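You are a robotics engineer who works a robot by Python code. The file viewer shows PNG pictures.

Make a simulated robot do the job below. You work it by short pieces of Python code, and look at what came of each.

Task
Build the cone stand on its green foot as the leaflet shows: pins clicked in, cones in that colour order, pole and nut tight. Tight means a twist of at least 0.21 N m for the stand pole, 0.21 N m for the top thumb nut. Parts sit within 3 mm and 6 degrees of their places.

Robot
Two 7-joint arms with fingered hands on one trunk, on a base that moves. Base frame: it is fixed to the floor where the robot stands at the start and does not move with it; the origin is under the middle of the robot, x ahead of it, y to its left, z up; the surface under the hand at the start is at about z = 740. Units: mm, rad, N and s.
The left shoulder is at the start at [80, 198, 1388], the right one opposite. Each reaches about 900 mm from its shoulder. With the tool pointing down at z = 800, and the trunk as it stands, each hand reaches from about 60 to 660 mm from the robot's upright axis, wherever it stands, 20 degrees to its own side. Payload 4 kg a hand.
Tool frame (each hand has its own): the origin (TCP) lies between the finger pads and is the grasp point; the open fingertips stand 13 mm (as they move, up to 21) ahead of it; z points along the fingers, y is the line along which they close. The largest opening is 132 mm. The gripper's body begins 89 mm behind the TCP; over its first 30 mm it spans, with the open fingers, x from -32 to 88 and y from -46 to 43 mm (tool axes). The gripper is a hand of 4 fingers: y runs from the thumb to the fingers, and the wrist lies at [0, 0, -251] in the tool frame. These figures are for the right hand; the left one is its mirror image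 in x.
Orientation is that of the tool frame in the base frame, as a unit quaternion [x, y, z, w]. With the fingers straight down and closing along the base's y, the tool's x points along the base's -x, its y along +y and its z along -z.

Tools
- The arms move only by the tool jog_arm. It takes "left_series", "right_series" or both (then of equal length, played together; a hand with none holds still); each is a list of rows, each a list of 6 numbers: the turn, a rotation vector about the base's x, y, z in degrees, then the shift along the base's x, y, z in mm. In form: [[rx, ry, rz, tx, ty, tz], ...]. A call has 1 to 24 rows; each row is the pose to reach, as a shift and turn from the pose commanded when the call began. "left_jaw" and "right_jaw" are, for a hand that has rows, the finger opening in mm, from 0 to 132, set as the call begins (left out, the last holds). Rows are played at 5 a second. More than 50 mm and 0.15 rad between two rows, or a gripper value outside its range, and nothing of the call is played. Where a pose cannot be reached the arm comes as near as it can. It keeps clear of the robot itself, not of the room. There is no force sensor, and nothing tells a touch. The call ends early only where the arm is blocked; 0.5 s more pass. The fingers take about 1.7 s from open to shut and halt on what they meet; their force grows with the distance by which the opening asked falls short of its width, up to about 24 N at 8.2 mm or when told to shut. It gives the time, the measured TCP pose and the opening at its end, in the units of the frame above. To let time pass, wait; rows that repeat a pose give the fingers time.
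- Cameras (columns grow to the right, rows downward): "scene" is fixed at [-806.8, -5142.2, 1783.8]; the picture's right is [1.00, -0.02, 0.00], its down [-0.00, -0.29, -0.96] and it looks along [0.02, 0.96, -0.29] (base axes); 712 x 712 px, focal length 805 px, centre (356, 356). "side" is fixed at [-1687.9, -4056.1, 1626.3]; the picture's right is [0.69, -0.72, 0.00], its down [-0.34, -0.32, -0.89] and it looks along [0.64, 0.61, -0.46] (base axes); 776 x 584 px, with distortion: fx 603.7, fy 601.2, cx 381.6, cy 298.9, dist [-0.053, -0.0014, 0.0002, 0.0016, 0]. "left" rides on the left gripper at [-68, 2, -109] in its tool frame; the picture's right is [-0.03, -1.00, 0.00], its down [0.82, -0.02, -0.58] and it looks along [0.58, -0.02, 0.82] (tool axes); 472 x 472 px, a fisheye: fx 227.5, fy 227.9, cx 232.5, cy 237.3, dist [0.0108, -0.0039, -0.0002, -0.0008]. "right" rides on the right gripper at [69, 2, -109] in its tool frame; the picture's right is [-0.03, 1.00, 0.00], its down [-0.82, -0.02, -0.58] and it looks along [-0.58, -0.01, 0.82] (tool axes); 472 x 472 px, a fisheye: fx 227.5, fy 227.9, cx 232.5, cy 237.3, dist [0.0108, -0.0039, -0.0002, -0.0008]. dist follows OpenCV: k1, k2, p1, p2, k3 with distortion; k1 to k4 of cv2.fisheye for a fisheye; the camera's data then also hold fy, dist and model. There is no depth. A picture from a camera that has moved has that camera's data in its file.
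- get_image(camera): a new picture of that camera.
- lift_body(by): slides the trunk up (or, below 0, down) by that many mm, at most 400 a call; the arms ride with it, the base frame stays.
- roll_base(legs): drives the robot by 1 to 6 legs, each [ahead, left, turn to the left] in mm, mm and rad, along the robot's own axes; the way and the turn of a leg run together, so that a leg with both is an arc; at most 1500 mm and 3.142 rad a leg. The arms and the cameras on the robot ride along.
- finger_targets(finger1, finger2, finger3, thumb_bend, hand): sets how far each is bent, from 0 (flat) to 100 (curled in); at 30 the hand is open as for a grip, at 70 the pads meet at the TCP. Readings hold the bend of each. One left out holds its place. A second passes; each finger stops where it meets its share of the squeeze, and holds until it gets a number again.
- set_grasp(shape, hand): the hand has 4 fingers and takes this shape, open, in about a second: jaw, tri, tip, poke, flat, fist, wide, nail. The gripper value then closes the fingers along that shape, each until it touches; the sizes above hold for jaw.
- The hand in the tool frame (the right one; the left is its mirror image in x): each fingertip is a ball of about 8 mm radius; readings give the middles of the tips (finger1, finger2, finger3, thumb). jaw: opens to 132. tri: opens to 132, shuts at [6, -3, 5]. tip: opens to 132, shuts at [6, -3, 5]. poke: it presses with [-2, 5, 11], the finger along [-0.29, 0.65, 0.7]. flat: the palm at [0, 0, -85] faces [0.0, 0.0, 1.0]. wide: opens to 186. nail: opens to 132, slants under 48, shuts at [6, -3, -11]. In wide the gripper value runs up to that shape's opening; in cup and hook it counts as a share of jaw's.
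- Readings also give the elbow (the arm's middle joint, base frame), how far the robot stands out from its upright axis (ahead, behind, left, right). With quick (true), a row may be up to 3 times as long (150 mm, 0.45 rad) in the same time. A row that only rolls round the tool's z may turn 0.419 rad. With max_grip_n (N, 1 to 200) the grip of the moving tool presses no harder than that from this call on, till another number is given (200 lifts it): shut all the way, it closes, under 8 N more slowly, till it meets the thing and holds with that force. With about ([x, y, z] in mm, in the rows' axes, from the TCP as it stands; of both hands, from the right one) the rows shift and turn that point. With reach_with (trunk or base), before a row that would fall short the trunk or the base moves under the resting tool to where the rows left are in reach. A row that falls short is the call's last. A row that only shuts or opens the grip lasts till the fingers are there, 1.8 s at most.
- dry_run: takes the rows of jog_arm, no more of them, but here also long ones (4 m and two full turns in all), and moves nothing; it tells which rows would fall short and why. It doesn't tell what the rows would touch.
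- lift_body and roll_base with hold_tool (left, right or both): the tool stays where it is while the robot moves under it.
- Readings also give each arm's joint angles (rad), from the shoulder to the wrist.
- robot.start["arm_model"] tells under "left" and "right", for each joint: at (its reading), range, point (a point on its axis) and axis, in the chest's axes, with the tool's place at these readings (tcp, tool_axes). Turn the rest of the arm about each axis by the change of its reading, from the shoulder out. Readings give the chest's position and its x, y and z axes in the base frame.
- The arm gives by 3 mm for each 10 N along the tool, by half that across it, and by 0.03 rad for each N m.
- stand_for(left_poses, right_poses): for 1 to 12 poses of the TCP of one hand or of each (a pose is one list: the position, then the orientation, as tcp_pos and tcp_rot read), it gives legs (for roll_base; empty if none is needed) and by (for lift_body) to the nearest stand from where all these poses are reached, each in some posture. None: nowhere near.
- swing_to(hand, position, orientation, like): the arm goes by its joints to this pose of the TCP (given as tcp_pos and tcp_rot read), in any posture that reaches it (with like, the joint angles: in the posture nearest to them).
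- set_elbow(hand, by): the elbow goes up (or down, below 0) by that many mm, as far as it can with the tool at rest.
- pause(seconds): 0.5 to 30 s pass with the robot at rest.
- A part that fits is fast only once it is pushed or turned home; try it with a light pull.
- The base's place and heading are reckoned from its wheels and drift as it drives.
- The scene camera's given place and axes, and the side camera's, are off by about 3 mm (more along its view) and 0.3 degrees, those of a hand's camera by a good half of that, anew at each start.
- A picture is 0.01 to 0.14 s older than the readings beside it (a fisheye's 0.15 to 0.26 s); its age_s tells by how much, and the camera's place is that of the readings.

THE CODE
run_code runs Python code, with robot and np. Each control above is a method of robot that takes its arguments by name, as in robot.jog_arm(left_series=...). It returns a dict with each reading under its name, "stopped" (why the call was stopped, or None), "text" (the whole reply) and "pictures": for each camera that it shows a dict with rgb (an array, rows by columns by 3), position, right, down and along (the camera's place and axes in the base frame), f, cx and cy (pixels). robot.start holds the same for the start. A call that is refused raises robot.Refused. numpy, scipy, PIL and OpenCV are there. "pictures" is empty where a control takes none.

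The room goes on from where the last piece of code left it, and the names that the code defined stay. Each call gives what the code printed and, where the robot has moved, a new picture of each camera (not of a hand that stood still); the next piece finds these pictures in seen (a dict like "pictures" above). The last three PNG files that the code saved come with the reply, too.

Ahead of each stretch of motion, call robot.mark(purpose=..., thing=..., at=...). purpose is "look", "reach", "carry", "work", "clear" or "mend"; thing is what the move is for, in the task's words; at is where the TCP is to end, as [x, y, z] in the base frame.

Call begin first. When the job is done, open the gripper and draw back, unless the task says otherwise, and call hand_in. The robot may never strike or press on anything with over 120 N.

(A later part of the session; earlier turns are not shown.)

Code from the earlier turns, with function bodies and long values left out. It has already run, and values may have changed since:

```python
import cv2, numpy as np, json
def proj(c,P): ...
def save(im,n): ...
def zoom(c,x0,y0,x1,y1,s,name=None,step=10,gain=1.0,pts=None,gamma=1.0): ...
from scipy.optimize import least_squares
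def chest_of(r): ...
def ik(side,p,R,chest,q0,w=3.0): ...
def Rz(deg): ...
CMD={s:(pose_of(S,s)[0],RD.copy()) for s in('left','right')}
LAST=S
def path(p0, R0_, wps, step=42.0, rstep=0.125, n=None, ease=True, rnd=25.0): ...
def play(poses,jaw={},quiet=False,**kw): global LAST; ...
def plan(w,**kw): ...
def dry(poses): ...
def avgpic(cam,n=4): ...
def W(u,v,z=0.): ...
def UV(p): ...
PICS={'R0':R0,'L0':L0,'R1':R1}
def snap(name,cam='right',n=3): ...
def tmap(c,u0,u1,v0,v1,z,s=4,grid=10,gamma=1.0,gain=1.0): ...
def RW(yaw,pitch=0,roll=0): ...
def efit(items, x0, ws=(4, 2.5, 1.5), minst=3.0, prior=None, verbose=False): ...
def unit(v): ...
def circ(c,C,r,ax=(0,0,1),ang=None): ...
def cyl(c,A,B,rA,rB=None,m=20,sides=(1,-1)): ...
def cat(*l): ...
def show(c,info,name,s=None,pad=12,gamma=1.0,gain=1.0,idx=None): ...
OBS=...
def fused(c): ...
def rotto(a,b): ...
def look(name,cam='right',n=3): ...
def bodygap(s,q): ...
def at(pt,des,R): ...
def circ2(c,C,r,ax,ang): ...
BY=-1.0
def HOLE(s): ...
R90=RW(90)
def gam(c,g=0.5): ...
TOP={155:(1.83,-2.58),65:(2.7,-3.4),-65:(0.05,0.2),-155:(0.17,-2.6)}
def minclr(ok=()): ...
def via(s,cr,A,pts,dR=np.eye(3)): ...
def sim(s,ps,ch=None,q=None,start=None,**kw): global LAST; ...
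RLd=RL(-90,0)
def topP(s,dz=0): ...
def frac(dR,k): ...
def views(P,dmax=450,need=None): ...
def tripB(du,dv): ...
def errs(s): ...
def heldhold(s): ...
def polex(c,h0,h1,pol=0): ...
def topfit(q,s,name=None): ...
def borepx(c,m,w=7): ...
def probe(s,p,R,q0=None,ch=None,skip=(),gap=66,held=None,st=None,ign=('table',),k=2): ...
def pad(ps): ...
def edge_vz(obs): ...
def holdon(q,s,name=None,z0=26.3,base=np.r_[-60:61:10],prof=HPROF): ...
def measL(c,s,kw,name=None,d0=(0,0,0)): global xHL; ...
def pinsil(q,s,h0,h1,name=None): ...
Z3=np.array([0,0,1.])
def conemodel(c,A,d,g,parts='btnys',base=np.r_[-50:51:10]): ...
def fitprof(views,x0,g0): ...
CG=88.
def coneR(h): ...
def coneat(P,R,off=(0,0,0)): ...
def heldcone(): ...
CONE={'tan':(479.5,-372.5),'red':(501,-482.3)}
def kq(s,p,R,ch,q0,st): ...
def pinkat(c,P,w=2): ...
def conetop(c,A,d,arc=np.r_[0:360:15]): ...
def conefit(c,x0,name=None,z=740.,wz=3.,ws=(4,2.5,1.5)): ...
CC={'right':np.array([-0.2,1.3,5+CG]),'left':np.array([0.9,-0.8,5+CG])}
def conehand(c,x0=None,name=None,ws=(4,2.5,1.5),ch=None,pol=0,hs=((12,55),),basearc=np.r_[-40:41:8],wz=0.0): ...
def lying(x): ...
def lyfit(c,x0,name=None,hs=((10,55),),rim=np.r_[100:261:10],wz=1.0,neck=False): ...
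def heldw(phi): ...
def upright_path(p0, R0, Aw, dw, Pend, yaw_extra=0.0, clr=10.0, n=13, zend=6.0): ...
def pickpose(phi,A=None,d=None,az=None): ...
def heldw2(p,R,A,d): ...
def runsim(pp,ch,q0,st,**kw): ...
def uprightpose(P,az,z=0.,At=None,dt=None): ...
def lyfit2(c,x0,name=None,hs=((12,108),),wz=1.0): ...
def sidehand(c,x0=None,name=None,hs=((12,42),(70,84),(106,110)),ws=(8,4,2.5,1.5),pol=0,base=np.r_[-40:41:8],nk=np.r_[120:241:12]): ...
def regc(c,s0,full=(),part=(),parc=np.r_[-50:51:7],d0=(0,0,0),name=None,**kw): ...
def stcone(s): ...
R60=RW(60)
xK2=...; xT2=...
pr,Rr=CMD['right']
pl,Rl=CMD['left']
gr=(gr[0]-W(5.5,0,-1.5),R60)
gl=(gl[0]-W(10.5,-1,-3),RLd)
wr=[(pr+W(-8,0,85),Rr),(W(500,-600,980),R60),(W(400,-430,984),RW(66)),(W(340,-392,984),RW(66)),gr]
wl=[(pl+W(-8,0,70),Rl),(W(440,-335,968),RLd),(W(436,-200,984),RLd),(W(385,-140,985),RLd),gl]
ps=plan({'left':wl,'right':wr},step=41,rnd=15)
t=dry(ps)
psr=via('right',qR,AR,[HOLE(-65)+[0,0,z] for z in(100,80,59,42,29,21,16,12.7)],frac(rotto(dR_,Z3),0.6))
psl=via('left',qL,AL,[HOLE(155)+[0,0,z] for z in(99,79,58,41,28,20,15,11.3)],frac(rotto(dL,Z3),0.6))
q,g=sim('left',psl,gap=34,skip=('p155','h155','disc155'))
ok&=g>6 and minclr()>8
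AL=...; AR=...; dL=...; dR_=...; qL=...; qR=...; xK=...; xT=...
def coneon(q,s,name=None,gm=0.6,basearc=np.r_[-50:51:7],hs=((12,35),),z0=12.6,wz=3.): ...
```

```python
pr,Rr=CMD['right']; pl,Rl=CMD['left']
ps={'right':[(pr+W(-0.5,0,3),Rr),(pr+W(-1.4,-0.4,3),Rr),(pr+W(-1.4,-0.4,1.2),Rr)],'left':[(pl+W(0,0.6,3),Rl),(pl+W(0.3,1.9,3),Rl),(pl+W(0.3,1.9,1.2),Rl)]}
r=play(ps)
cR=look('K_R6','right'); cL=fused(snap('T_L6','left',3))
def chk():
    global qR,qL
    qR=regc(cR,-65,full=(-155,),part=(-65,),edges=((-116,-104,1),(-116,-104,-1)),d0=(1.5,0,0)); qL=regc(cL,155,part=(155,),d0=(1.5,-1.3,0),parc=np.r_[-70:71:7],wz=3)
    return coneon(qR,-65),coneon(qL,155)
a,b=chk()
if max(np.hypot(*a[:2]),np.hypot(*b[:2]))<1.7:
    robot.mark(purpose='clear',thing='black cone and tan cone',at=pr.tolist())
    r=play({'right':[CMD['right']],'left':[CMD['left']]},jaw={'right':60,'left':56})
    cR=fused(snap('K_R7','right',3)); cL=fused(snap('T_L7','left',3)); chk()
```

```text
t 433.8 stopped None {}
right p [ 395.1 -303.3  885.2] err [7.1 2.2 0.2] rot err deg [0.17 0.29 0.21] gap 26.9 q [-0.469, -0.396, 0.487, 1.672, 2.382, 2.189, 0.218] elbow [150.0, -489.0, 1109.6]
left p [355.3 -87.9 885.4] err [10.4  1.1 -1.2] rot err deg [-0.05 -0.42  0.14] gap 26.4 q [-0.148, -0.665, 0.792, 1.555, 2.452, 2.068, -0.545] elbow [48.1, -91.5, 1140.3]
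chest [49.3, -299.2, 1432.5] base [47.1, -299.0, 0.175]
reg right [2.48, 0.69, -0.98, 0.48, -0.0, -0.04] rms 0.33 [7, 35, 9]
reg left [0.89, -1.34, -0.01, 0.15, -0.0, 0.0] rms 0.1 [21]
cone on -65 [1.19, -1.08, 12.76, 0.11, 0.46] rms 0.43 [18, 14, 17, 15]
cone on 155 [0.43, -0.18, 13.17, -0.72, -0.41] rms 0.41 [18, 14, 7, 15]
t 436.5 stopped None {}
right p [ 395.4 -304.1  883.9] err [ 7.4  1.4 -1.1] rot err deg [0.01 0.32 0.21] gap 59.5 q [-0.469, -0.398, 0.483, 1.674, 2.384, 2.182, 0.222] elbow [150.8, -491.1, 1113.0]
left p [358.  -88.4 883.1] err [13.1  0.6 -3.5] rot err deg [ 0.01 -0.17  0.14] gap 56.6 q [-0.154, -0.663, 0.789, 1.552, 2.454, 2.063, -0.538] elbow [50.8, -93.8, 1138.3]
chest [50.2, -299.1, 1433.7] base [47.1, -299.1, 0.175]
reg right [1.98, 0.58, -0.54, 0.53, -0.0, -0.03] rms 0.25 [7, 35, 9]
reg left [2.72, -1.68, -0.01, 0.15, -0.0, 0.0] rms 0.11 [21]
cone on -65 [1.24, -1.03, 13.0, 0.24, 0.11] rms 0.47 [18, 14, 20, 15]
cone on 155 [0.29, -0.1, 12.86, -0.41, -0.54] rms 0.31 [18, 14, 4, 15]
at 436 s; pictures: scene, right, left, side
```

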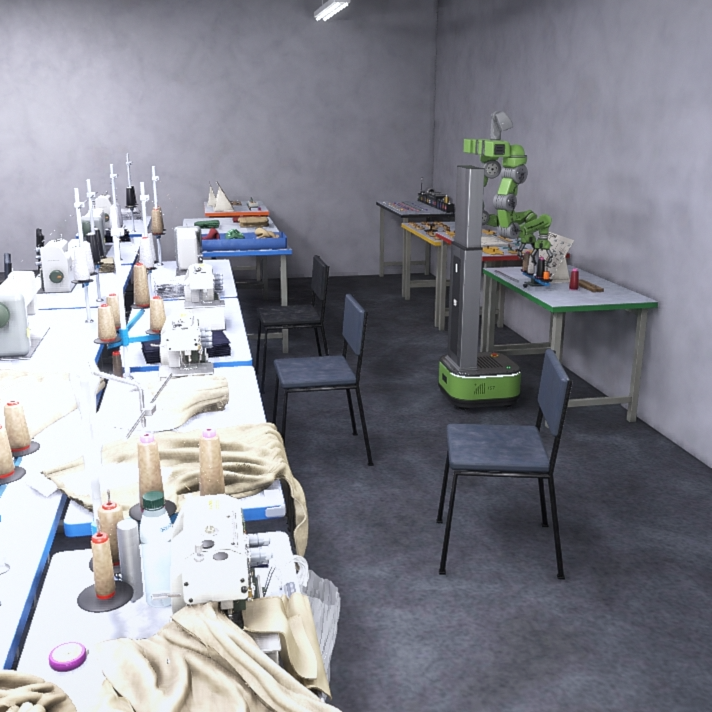

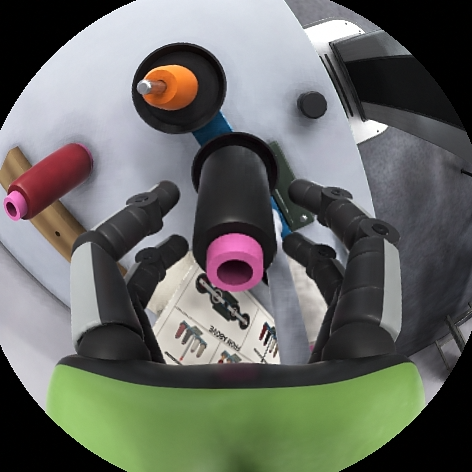

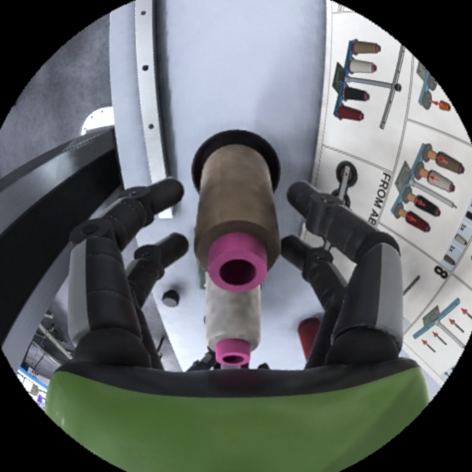

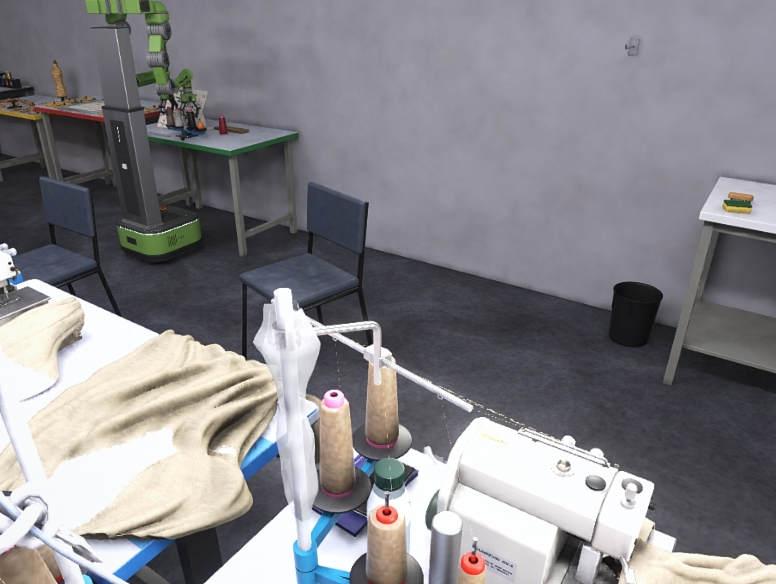

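```python
OBS['cblack']=stcone(-65); OBS['ctan']=stcone(155)
cT=regc(fused(PICS['T_L4']),155,part=(155,),d0=(1.5,-1.3,0),parc=np.r_[-70:71:7],wz=3); c8=fused(PICS['h3_L4']); c9=fused(PICS['W_L3']); c10=fused(PICS['B_L6'])
save(np.vstack([tmap(c,205,280,-240,160,746,s=4,grid=20,gamma=.9) for c in(cT,c10,c9,fused(PICS['B_L5']))]),'a.png')
w3=fused(PICS['W_R3']); k4=fused(PICS['K_R4']); k6=fused(PICS['K_R6'])
save(np.hstack([zoom(w3,160,290,215,372,10,gamma=.6,step=10),zoom(k4,255,290,310,372,10,gamma=.6,step=10),zoom(k6,285,65,340,147,10,gamma=.5,step=10)]),'b.png')
print(views(W(241,-44,746),dmax=260))
```

```text
reg left [0.47, -1.78, -0.0, 0.15, -0.0, 0.0] rms 0.13 [21]
[('L38', (349, 109), 242, 46), ('L39', (329, 130), 241, 46), ('B_L8', (111, 87), 197, 62), ('h3_L4', (118, 81), 211, 64), ('h3_L5', (118, 82), 210, 64)]
at 436 s; pictures: a.png, b.png
```

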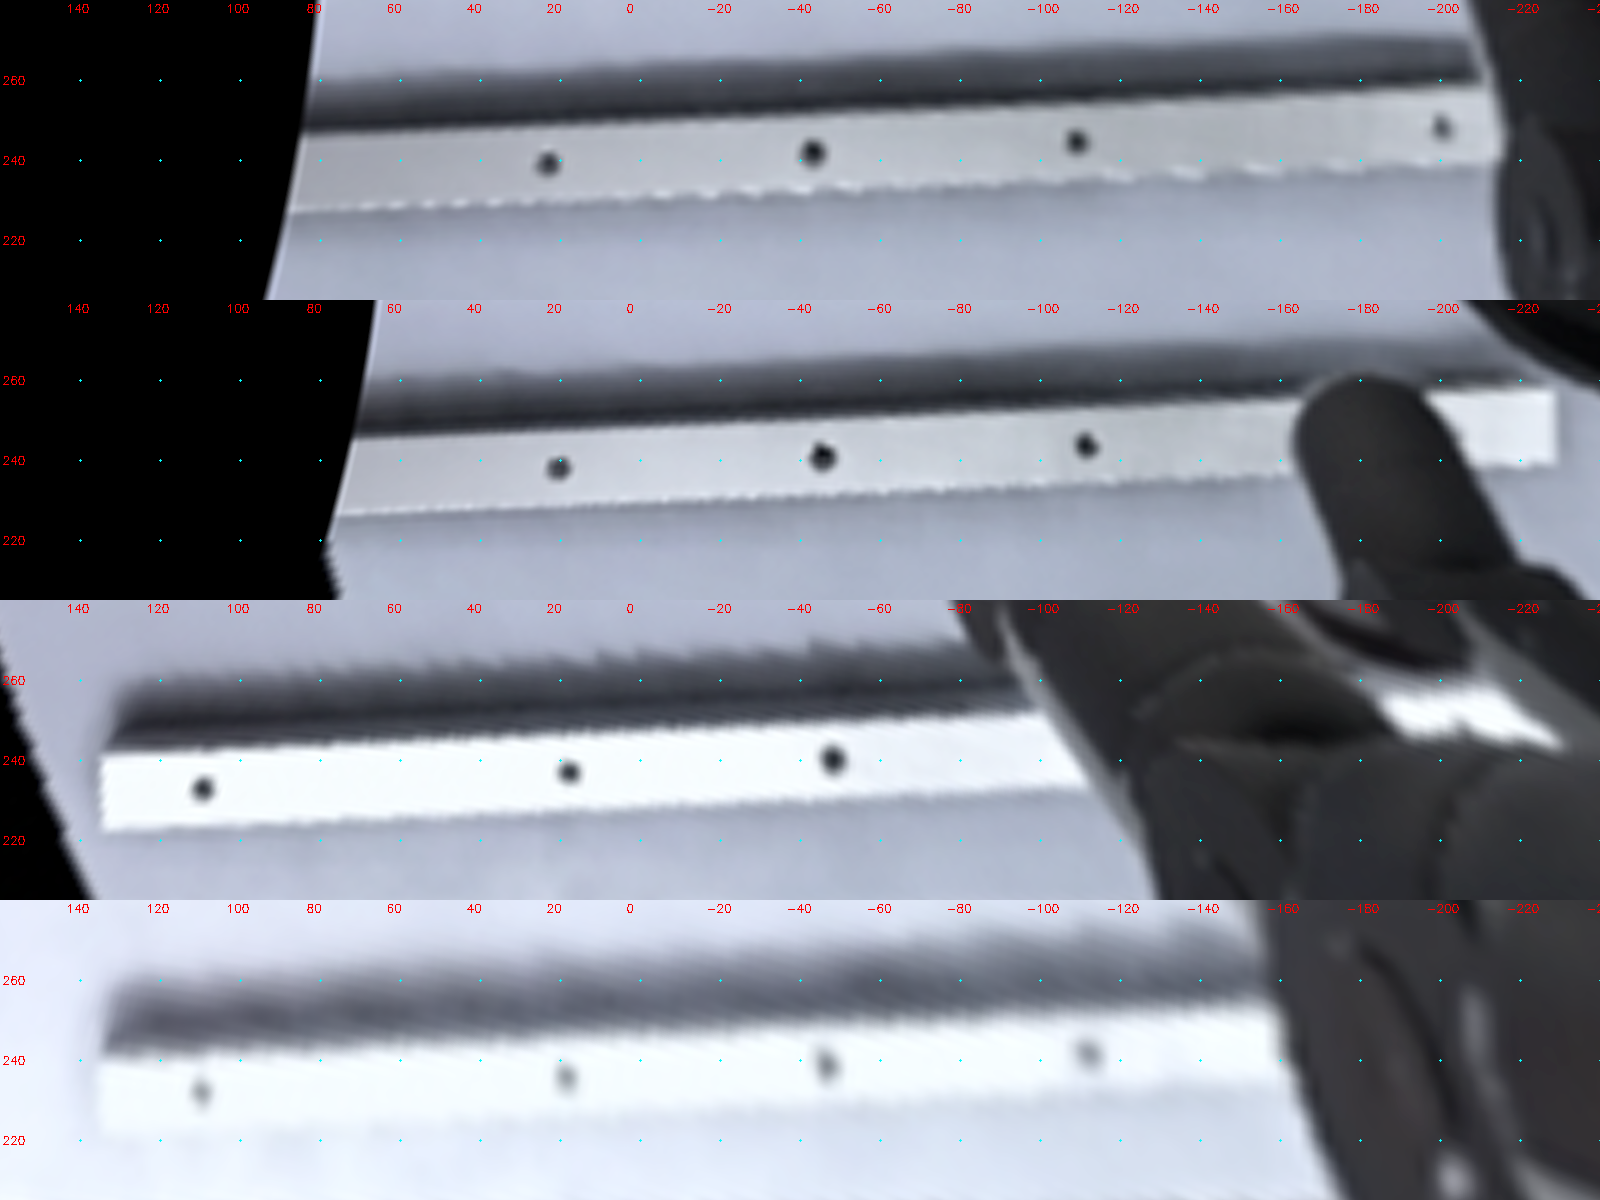

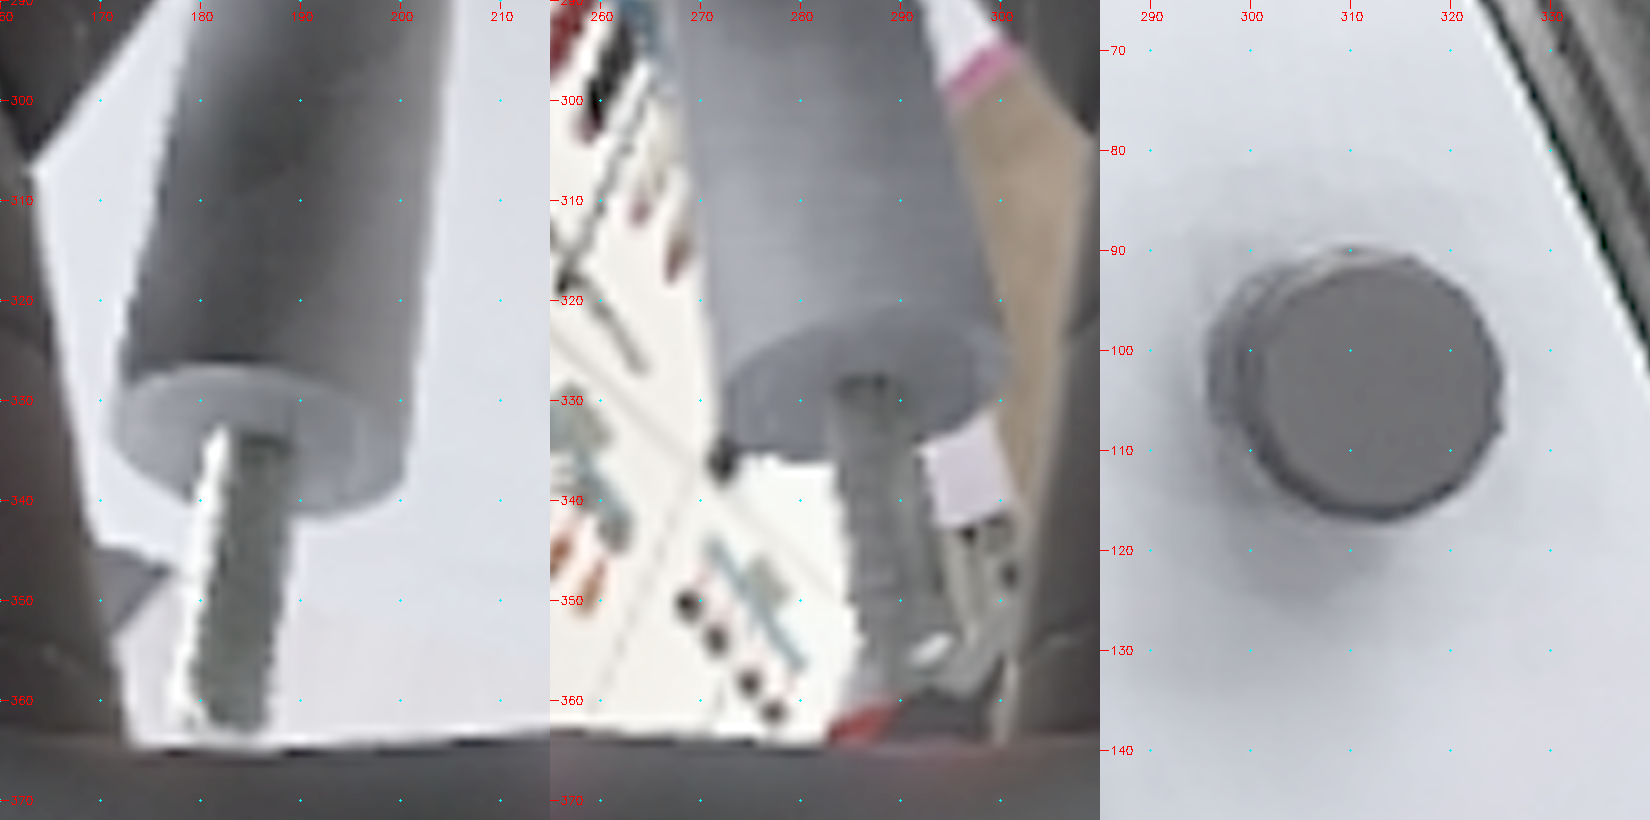

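```python
def gframe(x):
    dv=W(-np.sin(np.radians(x[3])),np.cos(np.radians(x[3])),0); return W(x[0],x[1],x[2]),dv,np.cross(dv,Z3)
def gholes(c,x,ss,r=(3.3,2.5)):
    C,dv,du=gframe(x); return cat(*[circ(c,C+s*dv,r[0] if s==0 else r[1],ang=np.r_[0:360:30]) for s in ss])
for nm,c,ss in(('T_L4',cT,(65,0,-65,-155)),('B_L6',c10,(65,0,-65)),('h3_L4',c8,(65,0,-65)),('B_L8',fused(PICS['B_L8']),(0,-65)),('W_R4',fused(PICS['W_R4']),(-155,-65))):
    x0=[241,-45,750,2.4]
    for it in range(1):
        ms=[borepx(c,proj(c,gframe(x0)[0]+s*gframe(x0)[1]),5) for s in ss]
        s_=least_squares(lambda x:np.concatenate([proj(c,gframe(x)[0]+s*gframe(x)[1])-m for s,m in zip(ss,ms)]+[[0.05*(x[2]-750)]]),x0)
    x,i=efit([(c,lambda x:gholes(c,x,ss,(x[4],x[5])),None,1)],list(s_.x)+[3.3,2.5],ws=(2,1.5),prior=lambda x:[.3*(x[4]-3.3),.3*(x[5]-2.5)]); print(nm,np.round(x,2),round(i['rms'],2),i['n'])
print(views(W(238,-385,755),dmax=330))
ims=[]
for k in('R11','rel_R4','h2_L7','B_L8','T_L7','h3_L4'):
    c=fused(PICS[k]); m=proj(c,W(238,-385,752)); ims.append(zoom(c,m[0]-24,m[1]-24,m[0]+24,m[1]+24,11,gamma=.5,step=10)[:520,:520])
save(np.vstack([np.hstack(ims[:3]),np.hstack(ims[3:])]),'a.png')
c=fused(PICS['h1_L2']); save(np.hstack([zoom(c,40,190,110,290,8,gamma=.8),zoom(fused(PICS['W_R4']),150,30,220,130,8,gamma=.8)]),'b.png')
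```

```text
T_L4 [243.17 -43.66 751.38   2.32   2.79   2.51] 0.11 [48]
B_L6 [242.11 -45.85 750.24   2.4    3.08   2.6 ] 0.12 [36]
h3_L4 [245.41 -45.63 760.94   4.54   4.49   2.6 ] 0.19 [17]
B_L8 [242.56 -46.23 751.71   2.47   3.31   2.72] 0.11 [24]
W_R4 [244.37 -46.2  750.04   2.42   3.3    2.83] 0.14 [24]
[('L18', (126, 276), 288, 28), ('L19', (126, 276), 288, 28), ('L20', (126, 276), 288, 28), ('L21', (126, 276), 288, 28), ('L22', (126, 276), 288, 28), ('L23', (126, 276), 287, 29), ('L24', (126, 276), 287, 29), ('L25', (125, 276), 287, 28), ('L26', (126, 276), 287, 29), ('L27', (126, 276), 287, 28), ('L28', (126, 276), 287, 28), ('L29', (126, 276), 287, 28), ('L30', (126, 276), 287, 28), ('L31', (126, 276), 287, 28), ('L32', (126, 276), 287, 28), ('L33', (125, 275), 286, 29), ('L40', (158, 279), 286, 30), ('R42', (318, 163), 270, 64), ('L42', (158, 279), 287, 30), ('R43', (321, 164), 259, 62), ('L43', (159, 279), 287, 30), ('R44', (327, 169), 242, 61), ('L44', (159, 279), 287, 30), ('R45', (326, 169), 243, 61), ('L45', (159, 279), 287, 30), ('R46', (347, 191), 203, 54), ('L46', (159, 279), 287, 30), ('Rp1x', (347, 191), 203, 54), ('Lp1x', (159, 279), 287, 30), ('Rp1y', (348, 189), 203, 54), ('Lp1y', (159, 279), 287, 30), ('Rp1z', (351, 192), 198, 53), ('Lp1z', (160, 279), 287, 30), ('Rp1w', (354, 192), 198, 52), ('Lp1w', (160, 279), 287, 30), ('Rp1a', (349, 193), 201, 54), ('Lp1a', (159, 279), 287, 30), ('Rp1b', (347, 189), 204, 54), ('Lp1b', (159, 279), 287, 30), ('Rp3d', (105, 261), 295, 39), ('Rp3e', (97, 275), 285, 36), ('Rp3f', (94, 283), 278, 34), ('Rp3g', (95, 278), 280, 35), ('Rp4d', (321, 254), 264, 45), ('Rp4e', (324, 264), 250, 43), ('Rp4f', (329, 271), 242, 41), ('Rp4g', (325, 268), 245, 42), ('Rd1_0', (305, 219), 313, 55), ('Rd1h', (309, 195), 307, 59), ('Rd1i',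 (307, 226), 310, 53), ('Rd1j', (326, 267), 248, 42), ('Rd1k', (328, 267), 249, 42), ('Rd2e', (313, 156), 293, 66), ('Rd2f', (312, 159), 274, 64), ('Rd2g', (343, 188), 203, 54), ('Ld3g', (154, 308), 303, 33), ('rel_R', (343, 188), 203, 54), ('rel_L', (152, 310), 302, 33), ('rel_R2', (343, 188), 203, 54), ('rel_L2', (153, 310), 302, 33), ('rel_R3', (342, 187), 207, 55), ('rel_L3', (154, 307), 305, 34), ('rel_R4', (345, 188), 203, 54), ('B_R6', (311, 157), 288, 66), ('B_R7', (311, 157), 288, 66), ('B_R8', (318, 159), 271, 64), ('B_R9', (341, 180), 213, 57), ('B_R10', (342, 182), 214, 56), ('h2_L5', (152, 110), 278, 71), ('h2_L6', (145, 112), 261, 69), ('h2_L7', (117, 118), 203, 62), ('h2_L8', (117, 119), 202, 62), ('h1_L6', (155, 300), 309, 35), ('h1_L7', (155, 300), 309, 35), ('W_R4', (121, 220), 329, 49), ('W_R5', (117, 223), 323, 48), ('W_R6', (118, 223), 322, 48), ('T_L1', (28, 199), 313, 36), ('T_L2', (28, 197), 316, 36), ('T_L3', (32, 194), 320, 37), ('K_R5', (306, 101), 251, 73), ('K_R6', (306, 101), 250, 72), ('K_R7', (306, 103), 249, 72)]
at 436 s; pictures: a.png, b.png
```

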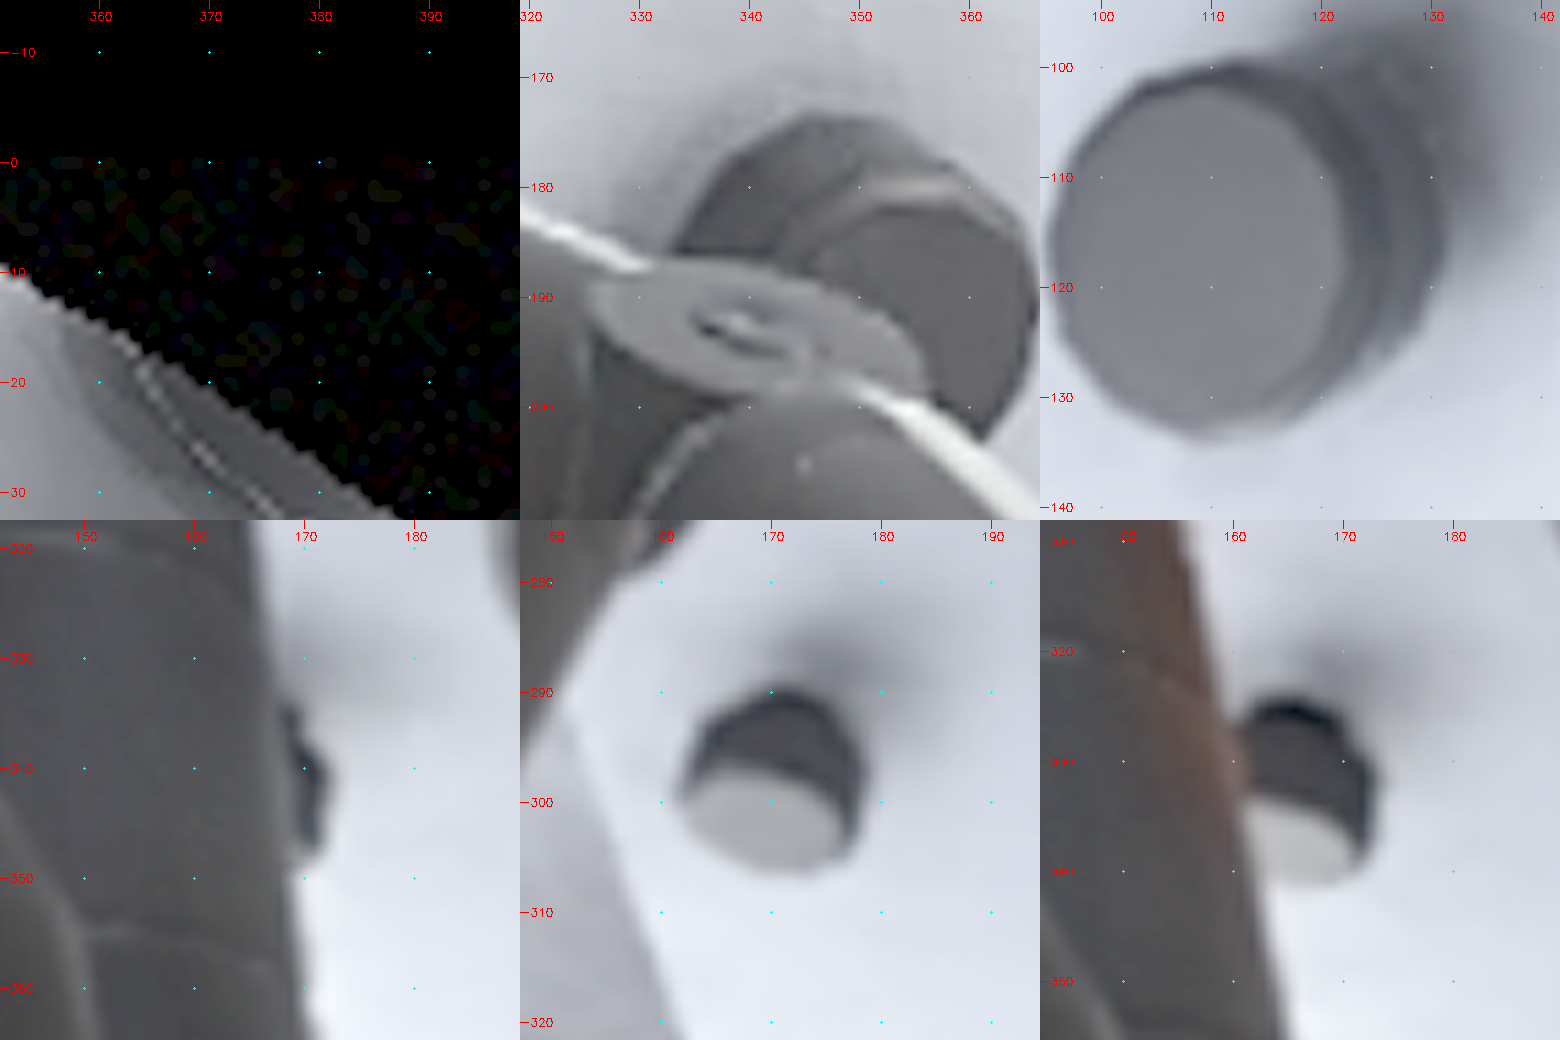

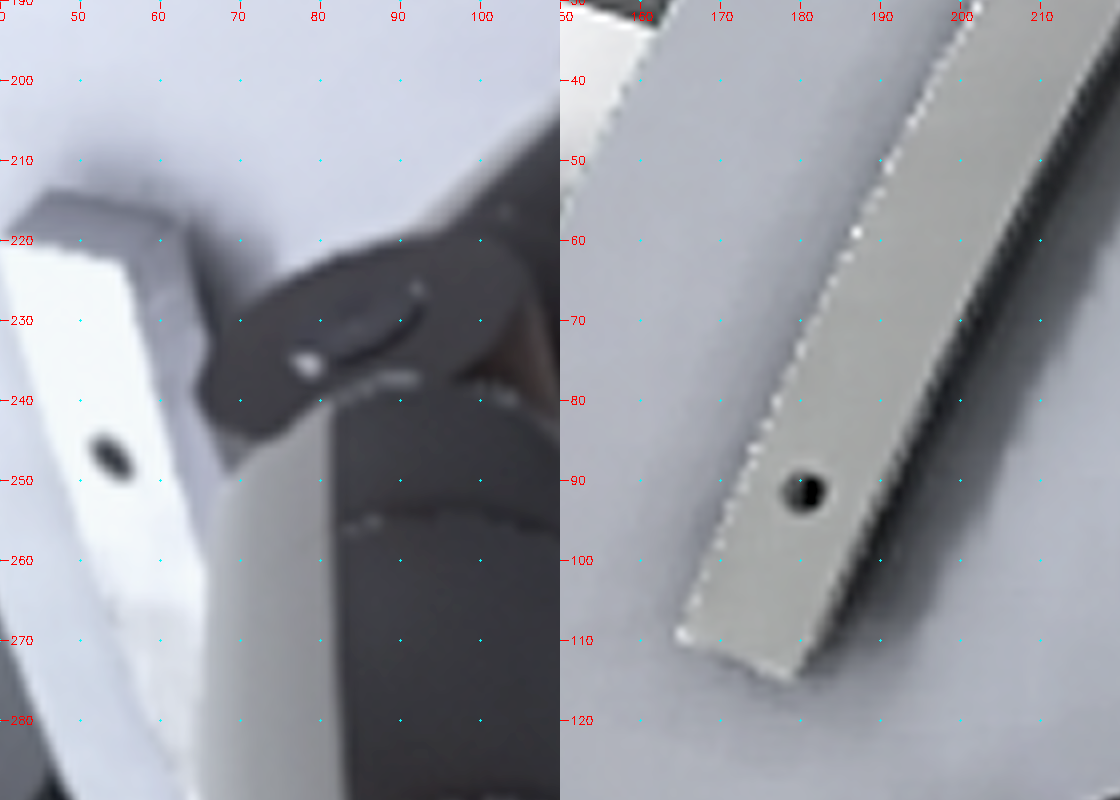

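```python
import inspect
print(OBS); print(CC,CONE,TOP,CG,BY)
for s in('left','right'): print(s,np.round(UV(CMD[s][0]),1),np.round(CMD[s][1],3))
print(R90,RLd,R60)
print({k:v for k,v in LAST.items() if k not in('pictures','text')})
```

```text
{'pole': (335.7, -303.5, 784, 1037, 10), 'red': (501, -482.3, 740, 866, 28), 'footblock': (335.6, -302.1, 740, 781, 33), 'nut': (237, -384, 740, 765, 16), 'p-65': (334.3, -367.6, 784, 880, 5), 'p155': (337, -147.5, 784, 880, 5), 'p65': (336.5, -237.5, 784, 880, 5), 'p-155': (332.8, -457, 784, 880, 5), 'disc-155': (332.8, -457, 790, 804, 39), 'rack': (615, -440, 740, 762, 32), 'rack2': (615, -340, 740, 762, 32), 'rack3': (615, -530, 740, 775, 32), 'disc-65': (333.4, -367, 790, 804, 39), 'disc65': (336, -238, 790, 804, 39), 'disc155': (334, -148, 790, 804, 39), 'h-65': (333.5, -367, 808, 851, 17), 'h-155': (333, -457, 808, 851, 17), 'h65': (334, -237, 808, 851, 17), 'h155': (334, -147, 808, 851, 17), 'cwhite': (np.float64(334.63440641842345), np.float64(-237.10989981483462), 796, 922, 27), 'cblack': (np.float64(332.3655935815766), np.float64(-367.0901001851655), 796, 922, 27), 'ctan': (np.float64(336.205122997779), np.float64(-147.1236072507594), 796, 922, 27)}
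{'right': array([ 0.8,  1.4, 91.5]), 'left': array([ 0.9, -0.8, 91.5])} {'tan': (479.5, -372.5), 'red': (501, -482.3), 'white': (np.float64(733.2), np.float64(-524.2)), 'black': (np.float64(574.4), np.float64(-655.0))} {155: (0.9, 0.59), 65: (-0.01, -0.11), -65: (0.96, 0.84), -155: (np.float64(-0.01), np.float64(0.6))} 88.0 -1.0
left [ 324.2 -147.5  886.6] [[ 0.174 -0.985 -0.002]
 [-0.985 -0.174 -0.009]
 [ 0.008  0.004 -1.   ]]
right [ 329.1 -368.2  885. ] [[-0.342 -0.94   0.004]
 [-0.94   0.342  0.009]
 [-0.01  -0.001 -1.   ]]
[[ 0.17364818 -0.98480775  0.        ]
 [-0.98480775 -0.17364818  0.        ]
 [ 0.          0.         -1.        ]] [[ 0.17364818 -0.98480775  0.        ]
 [-0.98480775 -0.17364818  0.        ]
 [ 0.          0.         -1.        ]] [[-0.34202014 -0.93969262  0.        ]
 [-0.93969262  0.34202014  0.        ]
 [ 0.          0.         -1.        ]]
{'stopped': None, 'time': 436.5, 'left_tcp_pos': [358.0, -88.4, 883.1], 'left_tcp_rot': [0.767, -0.642, 0.003, 0.003], 'left_finger_gap': 56.6, 'left_shape': 'jaw', 'left_bend': [53.0, 53.0, 53.0, 53.0], 'left_fingertips': [[-17.3, 36.4, 4.8], [18.5, 36.3, 5.2], [17.9, -37.4, 5.6], [-17.8, -35.8, 4.2]], 'left_joint angles': [-0.154, -0.663, 0.789, 1.552, 2.454, 2.063, -0.538], 'left_elbow': [50.8, -93.8, 1138.3], 'right_tcp_pos': [395.4, -304.1, 883.9], 'right_tcp_rot': [-0.575, 0.818, 0.004, 0.002], 'right_finger_gap': 59.5, 'right_shape': 'jaw', 'right_bend': [52.0, 52.0, 52.0, 52.0], 'right_fingertips': [[17.2, 37.4, 4.2], [-18.3, 38.0, 4.7], [-17.8, -37.9, 5.1], [18.1, -37.8, 5.8]], 'right_joint angles': [-0.469, -0.398, 0.483, 1.674, 2.384, 2.182, 0.222], 'right_elbow': [150.8, -491.1, 1113.0], "left joints allow a turn about the tool's z of": [2.618, -3.665], "right joints allow a turn about the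 tool's z of": [2.793, -3.316], 'trunk travel left (down, up)': [-840.0, 0.0], 'robot x, y, heading': [47.1, -299.1, 0.175], 'stands out': [415.0, 275.0, 275.0, 301.0], 'chest position': [50.2, -299.1, 1433.7], 'chest axes': [[0.9854, 0.1701, -0.0007], [-0.1701, 0.9854, -0.0002], [0.0007, 0.0003, 1.0]], 'cmd': {'left': (array([344.8776612 , -88.95169265, 886.62130526]), array([[ 0.17365741, -0.98480351, -0.00226768],
       [-0.9847725 , -0.17363199, -0.00866377],
       [ 0.00813836,  0.00373768, -0.9999599 ]])), 'right': (array([ 388.0461486 , -305.50679853,  884.95439101]), array([[-0.34199994, -0.93969047,  0.0042256 ],
       [-0.93965131,  0.34202453,  0.00863911],
       [-0.00956335, -0.00101601, -0.99995375]]))}}
at 436 s; pictures: none, as the robot has not moved
```

```python
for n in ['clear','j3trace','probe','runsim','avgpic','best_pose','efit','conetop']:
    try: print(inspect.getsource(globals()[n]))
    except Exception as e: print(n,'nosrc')
a=robot.get_image(camera='side'); b=robot.get_image(camera='scene')
print(type(a),list(a.keys()) if isinstance(a,dict) else '')
ca=avgpic('side',3); cb=avgpic('scene',3); cr=avgpic('right',2); cl=avgpic('left',2)
save(np.hstack([cl['rgb'],cr['rgb']]),'hands.png'); save(ca['rgb'],'side.png'); save(cb['rgb'],'scene.png')
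```

```text
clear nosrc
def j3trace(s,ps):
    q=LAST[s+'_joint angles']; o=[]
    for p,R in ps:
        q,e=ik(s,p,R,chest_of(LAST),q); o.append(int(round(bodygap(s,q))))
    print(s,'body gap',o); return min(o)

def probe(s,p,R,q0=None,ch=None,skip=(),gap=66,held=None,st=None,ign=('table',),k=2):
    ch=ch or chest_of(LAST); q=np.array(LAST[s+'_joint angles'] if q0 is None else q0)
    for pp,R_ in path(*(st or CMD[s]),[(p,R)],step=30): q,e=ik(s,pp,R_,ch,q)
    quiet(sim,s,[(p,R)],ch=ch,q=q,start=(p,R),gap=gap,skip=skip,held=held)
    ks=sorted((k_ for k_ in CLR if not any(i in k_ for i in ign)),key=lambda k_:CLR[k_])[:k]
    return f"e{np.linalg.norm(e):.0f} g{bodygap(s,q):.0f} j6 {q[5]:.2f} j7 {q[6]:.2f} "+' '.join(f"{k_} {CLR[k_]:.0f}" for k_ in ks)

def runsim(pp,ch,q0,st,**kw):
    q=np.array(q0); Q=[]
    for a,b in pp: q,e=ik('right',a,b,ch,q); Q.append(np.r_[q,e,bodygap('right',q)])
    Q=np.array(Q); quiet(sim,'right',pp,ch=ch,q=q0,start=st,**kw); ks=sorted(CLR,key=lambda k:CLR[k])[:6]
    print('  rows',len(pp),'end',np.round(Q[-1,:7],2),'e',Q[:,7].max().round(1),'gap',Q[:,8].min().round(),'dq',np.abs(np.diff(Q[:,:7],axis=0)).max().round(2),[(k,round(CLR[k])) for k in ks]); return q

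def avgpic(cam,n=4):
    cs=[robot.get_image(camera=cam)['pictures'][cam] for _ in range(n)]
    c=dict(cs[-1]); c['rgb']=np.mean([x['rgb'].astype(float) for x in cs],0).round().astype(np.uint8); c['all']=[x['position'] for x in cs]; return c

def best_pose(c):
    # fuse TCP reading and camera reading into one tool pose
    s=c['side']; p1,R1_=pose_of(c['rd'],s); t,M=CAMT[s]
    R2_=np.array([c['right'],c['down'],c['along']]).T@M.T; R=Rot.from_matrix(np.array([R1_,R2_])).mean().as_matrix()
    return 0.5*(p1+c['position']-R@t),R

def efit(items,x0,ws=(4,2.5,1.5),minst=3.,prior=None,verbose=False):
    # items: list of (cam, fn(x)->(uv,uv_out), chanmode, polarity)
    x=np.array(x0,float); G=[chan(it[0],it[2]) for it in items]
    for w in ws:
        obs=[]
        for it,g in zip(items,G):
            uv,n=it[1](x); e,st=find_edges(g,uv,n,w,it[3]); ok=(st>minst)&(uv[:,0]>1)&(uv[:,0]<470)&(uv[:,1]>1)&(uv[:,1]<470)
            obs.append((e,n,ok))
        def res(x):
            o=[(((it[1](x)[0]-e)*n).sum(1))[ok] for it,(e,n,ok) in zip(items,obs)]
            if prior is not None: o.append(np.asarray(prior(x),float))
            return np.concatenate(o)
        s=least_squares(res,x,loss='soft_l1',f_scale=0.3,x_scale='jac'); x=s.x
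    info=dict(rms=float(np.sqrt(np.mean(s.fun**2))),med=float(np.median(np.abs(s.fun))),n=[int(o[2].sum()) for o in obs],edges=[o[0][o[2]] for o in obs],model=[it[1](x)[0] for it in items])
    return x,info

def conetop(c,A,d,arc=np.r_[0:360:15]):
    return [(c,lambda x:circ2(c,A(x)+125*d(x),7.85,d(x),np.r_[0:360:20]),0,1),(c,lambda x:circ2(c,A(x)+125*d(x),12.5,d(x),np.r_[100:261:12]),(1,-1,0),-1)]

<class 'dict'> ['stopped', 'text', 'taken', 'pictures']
at 436 s; pictures: hands.png, side.png, scene.png
```

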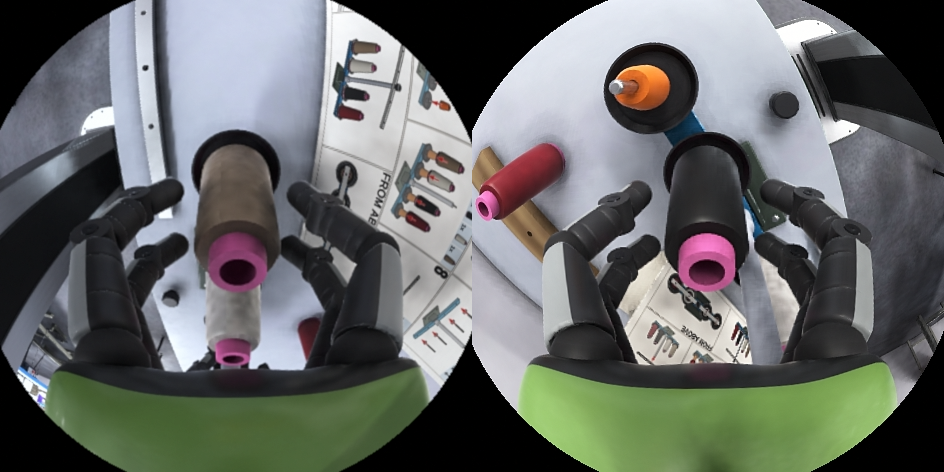

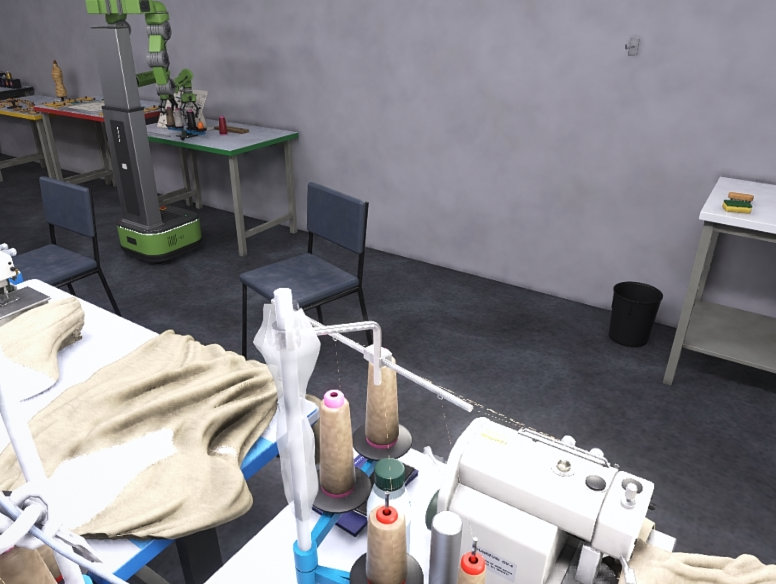

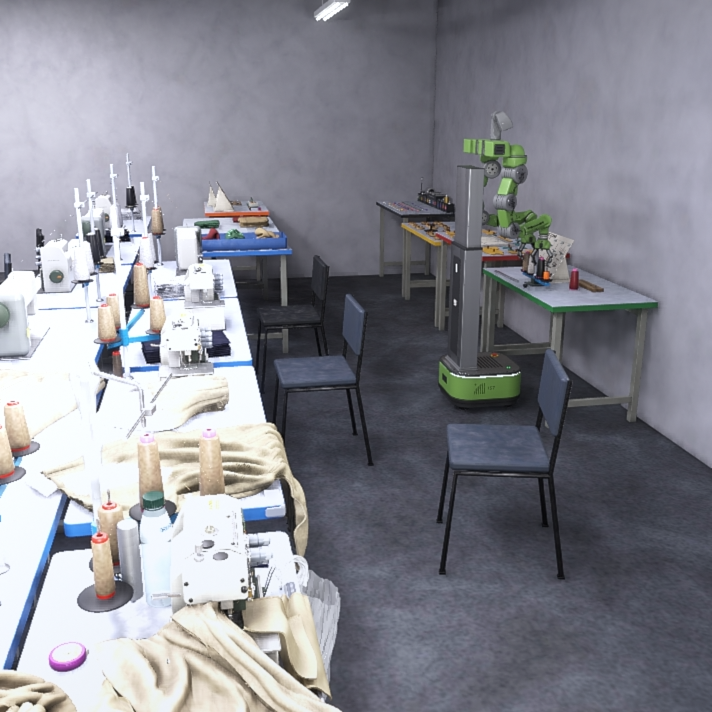

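```python
import linecache
ks=[k for k in linecache.cache if len(linecache.cache[k])>=3 and not k.startswith('/usr') and 'site-packages' not in k]
src={k:''.join(linecache.cache[k][2]) for k in ks}
print([k for k in ks if 'def clear' in src[k] or "clear=" in src[k] or 'exec(' in src[k]])
eR=errs('right'); eL=errs('left'); print(np.round(UV(eR),1),np.round(UV(eL),1))
ch=chest_of(LAST)
pr,Rr=CMD['right']; pl,Rl=CMD['left']
gR=at(CC['right'],W(503,-482.3,740),R90); gR=(gR[0]-W(8,0.5,-1),R90)
wr=[(pr+W(0,-2,40),Rr),(pr+W(4,-18,70),RW(64)),(W(390,-455,965),RW(80)),(W(485,-481,935),R90),(gR[0]+[0,0,55],R90),gR]
psr=path(pr,Rr,wr,rnd=18)
print(sim('right',psr,gap=66,skip=('table',)))
print({k:round(v) for k,v in sorted(CLR.items(),key=lambda kv:kv[1])[:8]})
for off in(0,30,60):
    Rg=Rz(2.4)@RLd; C,dv,du=gframe([243,-45,745,2.4]); gL=(C+off*dv+[0,0,5]-W(10,0,0),Rg)
    wl=[(pl+W(0,2,70),Rl),(W(300,-50+off,960),Rg),(gL[0]+[0,0,110],Rg),gL]
    psl=path(pl,Rl,wl,rnd=25); q,g=sim('left',psl,gap=45,skip=('table',)); print(off,np.round(q,2),g)
    st=gL; top=(W(333.5-10,-302+off,1055),Rz(-1)@RLd)
    w2=[(gL[0]+[0,0,60],Rg),(W(235,-45+off,1000),Rg),(W(300,-100+off,1075),Rg),(top[0]+[0,0,20],top[1]),top]
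    p2=path(*st,w2); q2,g=sim('left',p2,q=q,start=st,gap=20,skip=('table',)); print(np.round(q2,2),g)
```

```text
['code16', 'code136']
[ 7.5  0.1 -1.1] [13.  -1.7 -3.5]
right body gap [71, 66, 52, 38, 33, 50, 74, 88, 97, 102]
rows 10 clear: [('hand/red', 4, 8), ('hand/cblack', 4, 1), ('hand/pole', 12, 0), ('hand/p-65', 28, 0), ('hand/h-65', 36, 0), ('hand/p-155', 45, 0)]
qmin [-0.48 -0.54  0.43  1.03  2.17  1.84 -0.76  0.01] qmax [-0.05  0.06  0.87  1.72  2.56  2.49  0.17  0.04] end [-0.05  0.06  0.43  1.03  2.56  1.84 -0.54  0.01]
(array([-0.04795484,  0.05566359,  0.43027478,  1.03429878,  2.55980203,  1.84232699, -0.53787092]), 33)
{'hand/red': 4, 'hand/cblack': 4, 'hand/pole': 12, 'hand/p-65': 28, 'hand/h-65': 36, 'hand/p-155': 45, 'hand/h-155': 46, 'hand/cwhite': 60}
left body gap [33, 30, 12, -16, -20, -23, -19, -20, -13, -4, 1]
rows 11 clear: [('hand/ctan', -10, 1), ('hand/p155', 14, 0), ('hand/h155', 31, 0), ('hand/cwhite', 40, 0), ('hand/disc155', 44, 10), ('hand/h65', 61, 0)]
qmin [-0.15 -0.95  0.54  1.42  2.29  1.46 -1.    0.01] qmax [ 0.37 -0.73  1.06  1.72  2.72  2.32 -0.59  0.02] end [ 0.37 -0.73  0.54  1.42  2.72  1.46 -0.75  0.01]
0 [ 0.37 -0.73  0.54  1.42  2.72  1.46 -0.75] -23
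left body gap [-5, -15, -21, -24, -29, -32, -35, -22, 1, 28, 49, 66, 78, 87, 89]
rows 15 clear: [('hand/pole', 7, 14), ('hand/disc155', 44, 0), ('hand/ctan', 56, 3), ('hand/h155', 65, 1), ('hand/p155', 79, 2), ('arm/ctan', 113, 0)]
qmin [-0.67 -1.15  0.59  1.32  1.84  1.54 -1.2   0.01] qmax [ 0.37 -0.68  1.53  1.93  2.69  2.86 -0.61  0.04] end [-0.67 -0.68  1.37  1.36  1.88  2.83 -0.61  0.02]
[-0.67 -0.68  1.37  1.36  1.88  2.83 -0.61] -35
left body gap [33, 29, 6, -23, -17, -16, -20, -14, -10, -5, -2]
rows 11 clear: [('hand/ctan', -11, 1), ('hand/p155', 14, 0), ('hand/h155', 31, 0), ('hand/cwhite', 40, 0), ('hand/h65', 61, 0), ('hand/p65', 62, 0)]
qmin [-0.15 -0.94  0.57  1.37  2.3   1.47 -1.13  0.01] qmax [ 0.53 -0.71  1.07  1.67  2.72  2.32 -0.59  0.02] end [ 0.53 -0.71  0.57  1.37  2.72  1.47 -0.91  0.01]
30 [ 0.53 -0.71  0.57  1.37  2.72  1.47 -0.91] -23
left body gap [-6, -11, -15, -21, -27, -32, -31, -33, -27, 8, 34, 54, 69, 80, 82]
rows 15 clear: [('hand/pole', 6, 14), ('hand/disc155', 73, 0), ('hand/ctan', 84, 3), ('hand/h155', 94, 1), ('hand/p155', 107, 2), ('hand/cwhite', 120, 14)]
qmin [-0.59 -1.15  0.62  1.4   1.84  1.55 -1.34  0.01] qmax [ 0.53 -0.76  1.52  1.86  2.69  2.86 -0.69  0.03] end [-0.59 -0.76  1.38  1.43  1.88  2.83 -0.69  0.02]
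[-0.59 -0.76  1.38  1.43  1.88  2.83 -0.69] -33
left body gap [33, 29, 8, -22, -14, -14, -16, -14, -19, -12, -3, 1]
rows 12 clear: [('hand/ctan', -11, 1), ('hand/p155', 14, 0), ('hand/h155', 31, 0), ('hand/cwhite', 40, 0), ('hand/h65', 61, 0), ('hand/p65', 62, 0)]
qmin [-0.15 -0.9   0.6   1.32  2.3   1.48 -1.25  0.01] qmax [ 0.67 -0.67  1.1   1.65  2.71  2.32 -0.59  0.02] end [ 0.67 -0.67  0.6   1.32  2.71  1.48 -1.05  0.01]
60 [ 0.67 -0.67  0.6   1.32  2.71  1.48 -1.05] -22
left body gap [-4, -13, -20, -24, -28, -31, -33, -32, -34, -19, 15, 39, 58, 72, 74]
rows 15 clear: [('hand/pole', 28, 14), ('hand/disc155', 102, 0), ('hand/ctan', 113, 3), ('hand/cwhite', 120, 14), ('hand/h155', 123, 1), ('hand/p155', 136, 2)]
qmin [-0.5  -1.15  0.65  1.39  1.84  1.56 -1.46  0.01] qmax [ 0.67 -0.73  1.52  1.77  2.68  2.86 -0.78  0.03] end [-0.5  -0.83  1.39  1.49  1.88  2.83 -0.78  0.02]
[-0.5  -0.83  1.39  1.49  1.88  2.83 -0.78] -34
at 436 s; pictures: none, as the robot has not moved
```

```python
def chest_at(du,dv,dth,dz=0):
    c0,A0=chest_of(LAST); return (c0+W(du,dv,dz),Rz(dth)@A0)
def moved(pose,du,dv,dth):
    c0,_=chest_of(LAST); o=np.r_[c0[:2],0]; return (o+W(du,dv,0)+Rz(dth)@(pose[0]-o),Rz(dth)@pose[1])
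def tr(s,ps,ch,q):
    Q=[]
    for a,b in ps:
        q,e=ik(s,a,b,ch,np.array(q)); Q.append(np.r_[q,np.linalg.norm(e),bodygap(s,q)])
    return q,np.array(Q)
upL=(pl+W(0,0,72),Rl); qL,Q=tr('left',path(pl,Rl,[upL]),ch,LAST['left_joint angles']); print(np.round(qL,2),Q[:,8].round())
off=58; Rg=Rz(2.4)@RLd; C,dv_,du_=gframe([243,-45,745,2.4]); gL=(C+off*dv_+[0,0,0],Rg); top=(W(333.5,-302+off,1050),Rz(-1)@RLd)
for du,dv,dth in((-80,0,0),(-120,0,0),(-160,0,0),(-200,0,0),(-120,60,0),(-160,60,0),(-120,0,15),(-160,0,15),(-120,-60,15),(-120,0,25),(-120,-60,0),(-160,-60,0)):
    c2=chest_at(du,dv,dth); st=moved(upL,du,dv,dth)
    p1=path(*st,[(gL[0]+[0,0,170],Rg),gL]); q,Q1=tr('left',p1,c2,qL)
    p2=path(*gL,[(gL[0]+[0,0,60],Rg),(W(245,-30,985),Rg),(W(285,-200,1065),Rg),top]); q2,Q2=tr('left',p2,c2,q)
    print((du,dv,dth),'gap',Q1[:,8].min().round(),Q2[:,8].min().round(),'e',Q1[:,7].max().round(1),Q2[:,7].max().round(1),'j6',Q2[:,5].max().round(2),np.round(q,2),np.round(q2,2))
```

```text
[-0.15 -0.81  1.03  1.63  2.28  2.34 -0.71] [33. 32. 32.]
(-80, 0, 0) gap -12.0 -23.0 e 0.0 0.0 j6 2.75 [ 0.46 -0.41  0.54  1.15  2.7   1.52 -0.85] [-0.38 -0.48  1.34  1.15  1.99  2.7  -0.78]
(-120, 0, 0) gap -4.0 -7.0 e 0.0 0.0 j6 2.74 [ 0.4  -0.28  0.51  1.05  2.69  1.53 -0.8 ] [-0.35 -0.29  1.25  1.04  2.02  2.67 -0.79]
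(-160, 0, 0) gap 2.0 9.0 e 0.0 0.0 j6 2.71 [ 0.35 -0.14  0.47  0.95  2.7   1.51 -0.75] [-0.32 -0.1   1.14  0.94  2.06  2.62 -0.78]
(-200, 0, 0) gap 4.0 36.0 e 0.0 0.0 j6 2.66 [ 0.32  0.03  0.39  0.83  2.71  1.48 -0.7 ] [-0.29  0.09  1.    0.85  2.13  2.54 -0.74]
(-120, 60, 0) gap 1.0 -4.0 e 0.0 0.0 j6 2.74 [ 0.21 -0.34  0.5   1.12  2.69  1.53 -0.61] [-0.48 -0.17  1.18  0.98  2.04  2.64 -0.63]
(-160, 60, 0) gap 6.0 8.0 e 0.0 0.0 j6 2.7 [ 0.18 -0.19  0.47  1.01  2.69  1.53 -0.58] [-0.44  0.02  1.05  0.9   2.09  2.58 -0.62]
(-120, 0, 15) gap 16.0 23.0 e 0.0 0.0 j6 2.7 [ 0.04 -0.1   0.45  0.92  2.7   1.51 -0.7 ] [-0.6  -0.01  1.08  0.9   2.09  2.59 -0.73]
(-160, 0, 15) gap 21.0 42.0 e 0.0 0.0 j6 2.64 [ 0.01  0.07  0.37  0.8   2.72  1.47 -0.65] [-0.57  0.18  0.93  0.81  2.16  2.5  -0.69]
(-120, -60, 15) gap 8.0 20.0 e 0.0 0.0 j6 2.7 [ 0.2  -0.01  0.42  0.84  2.71  1.48 -0.84] [-0.47 -0.1   1.14  0.93  2.07  2.61 -0.88]
(-120, 0, 25) gap 33.0 50.0 e 0.0 0.0 j6 2.65 [-0.16  0.06  0.37  0.81  2.72  1.47 -0.65] [-0.75  0.17  0.94  0.82  2.15  2.51 -0.69]
(-120, -60, 0) gap -6.0 -9.0 e 0.0 0.0 j6 2.73 [ 0.56 -0.19  0.5   0.95  2.7   1.51 -0.96] [-0.2  -0.38  1.3   1.08  2.01  2.68 -0.94]
(-160, -60, 0) gap -2.0 16.0 e 0.0 0.0 j6 2.71 [ 0.51 -0.04  0.44  0.85  2.71  1.49 -0.89] [-0.18 -0.18  1.2   0.97  2.05  2.63 -0.92]
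at 436 s; pictures: none, as the robot has not moved
```

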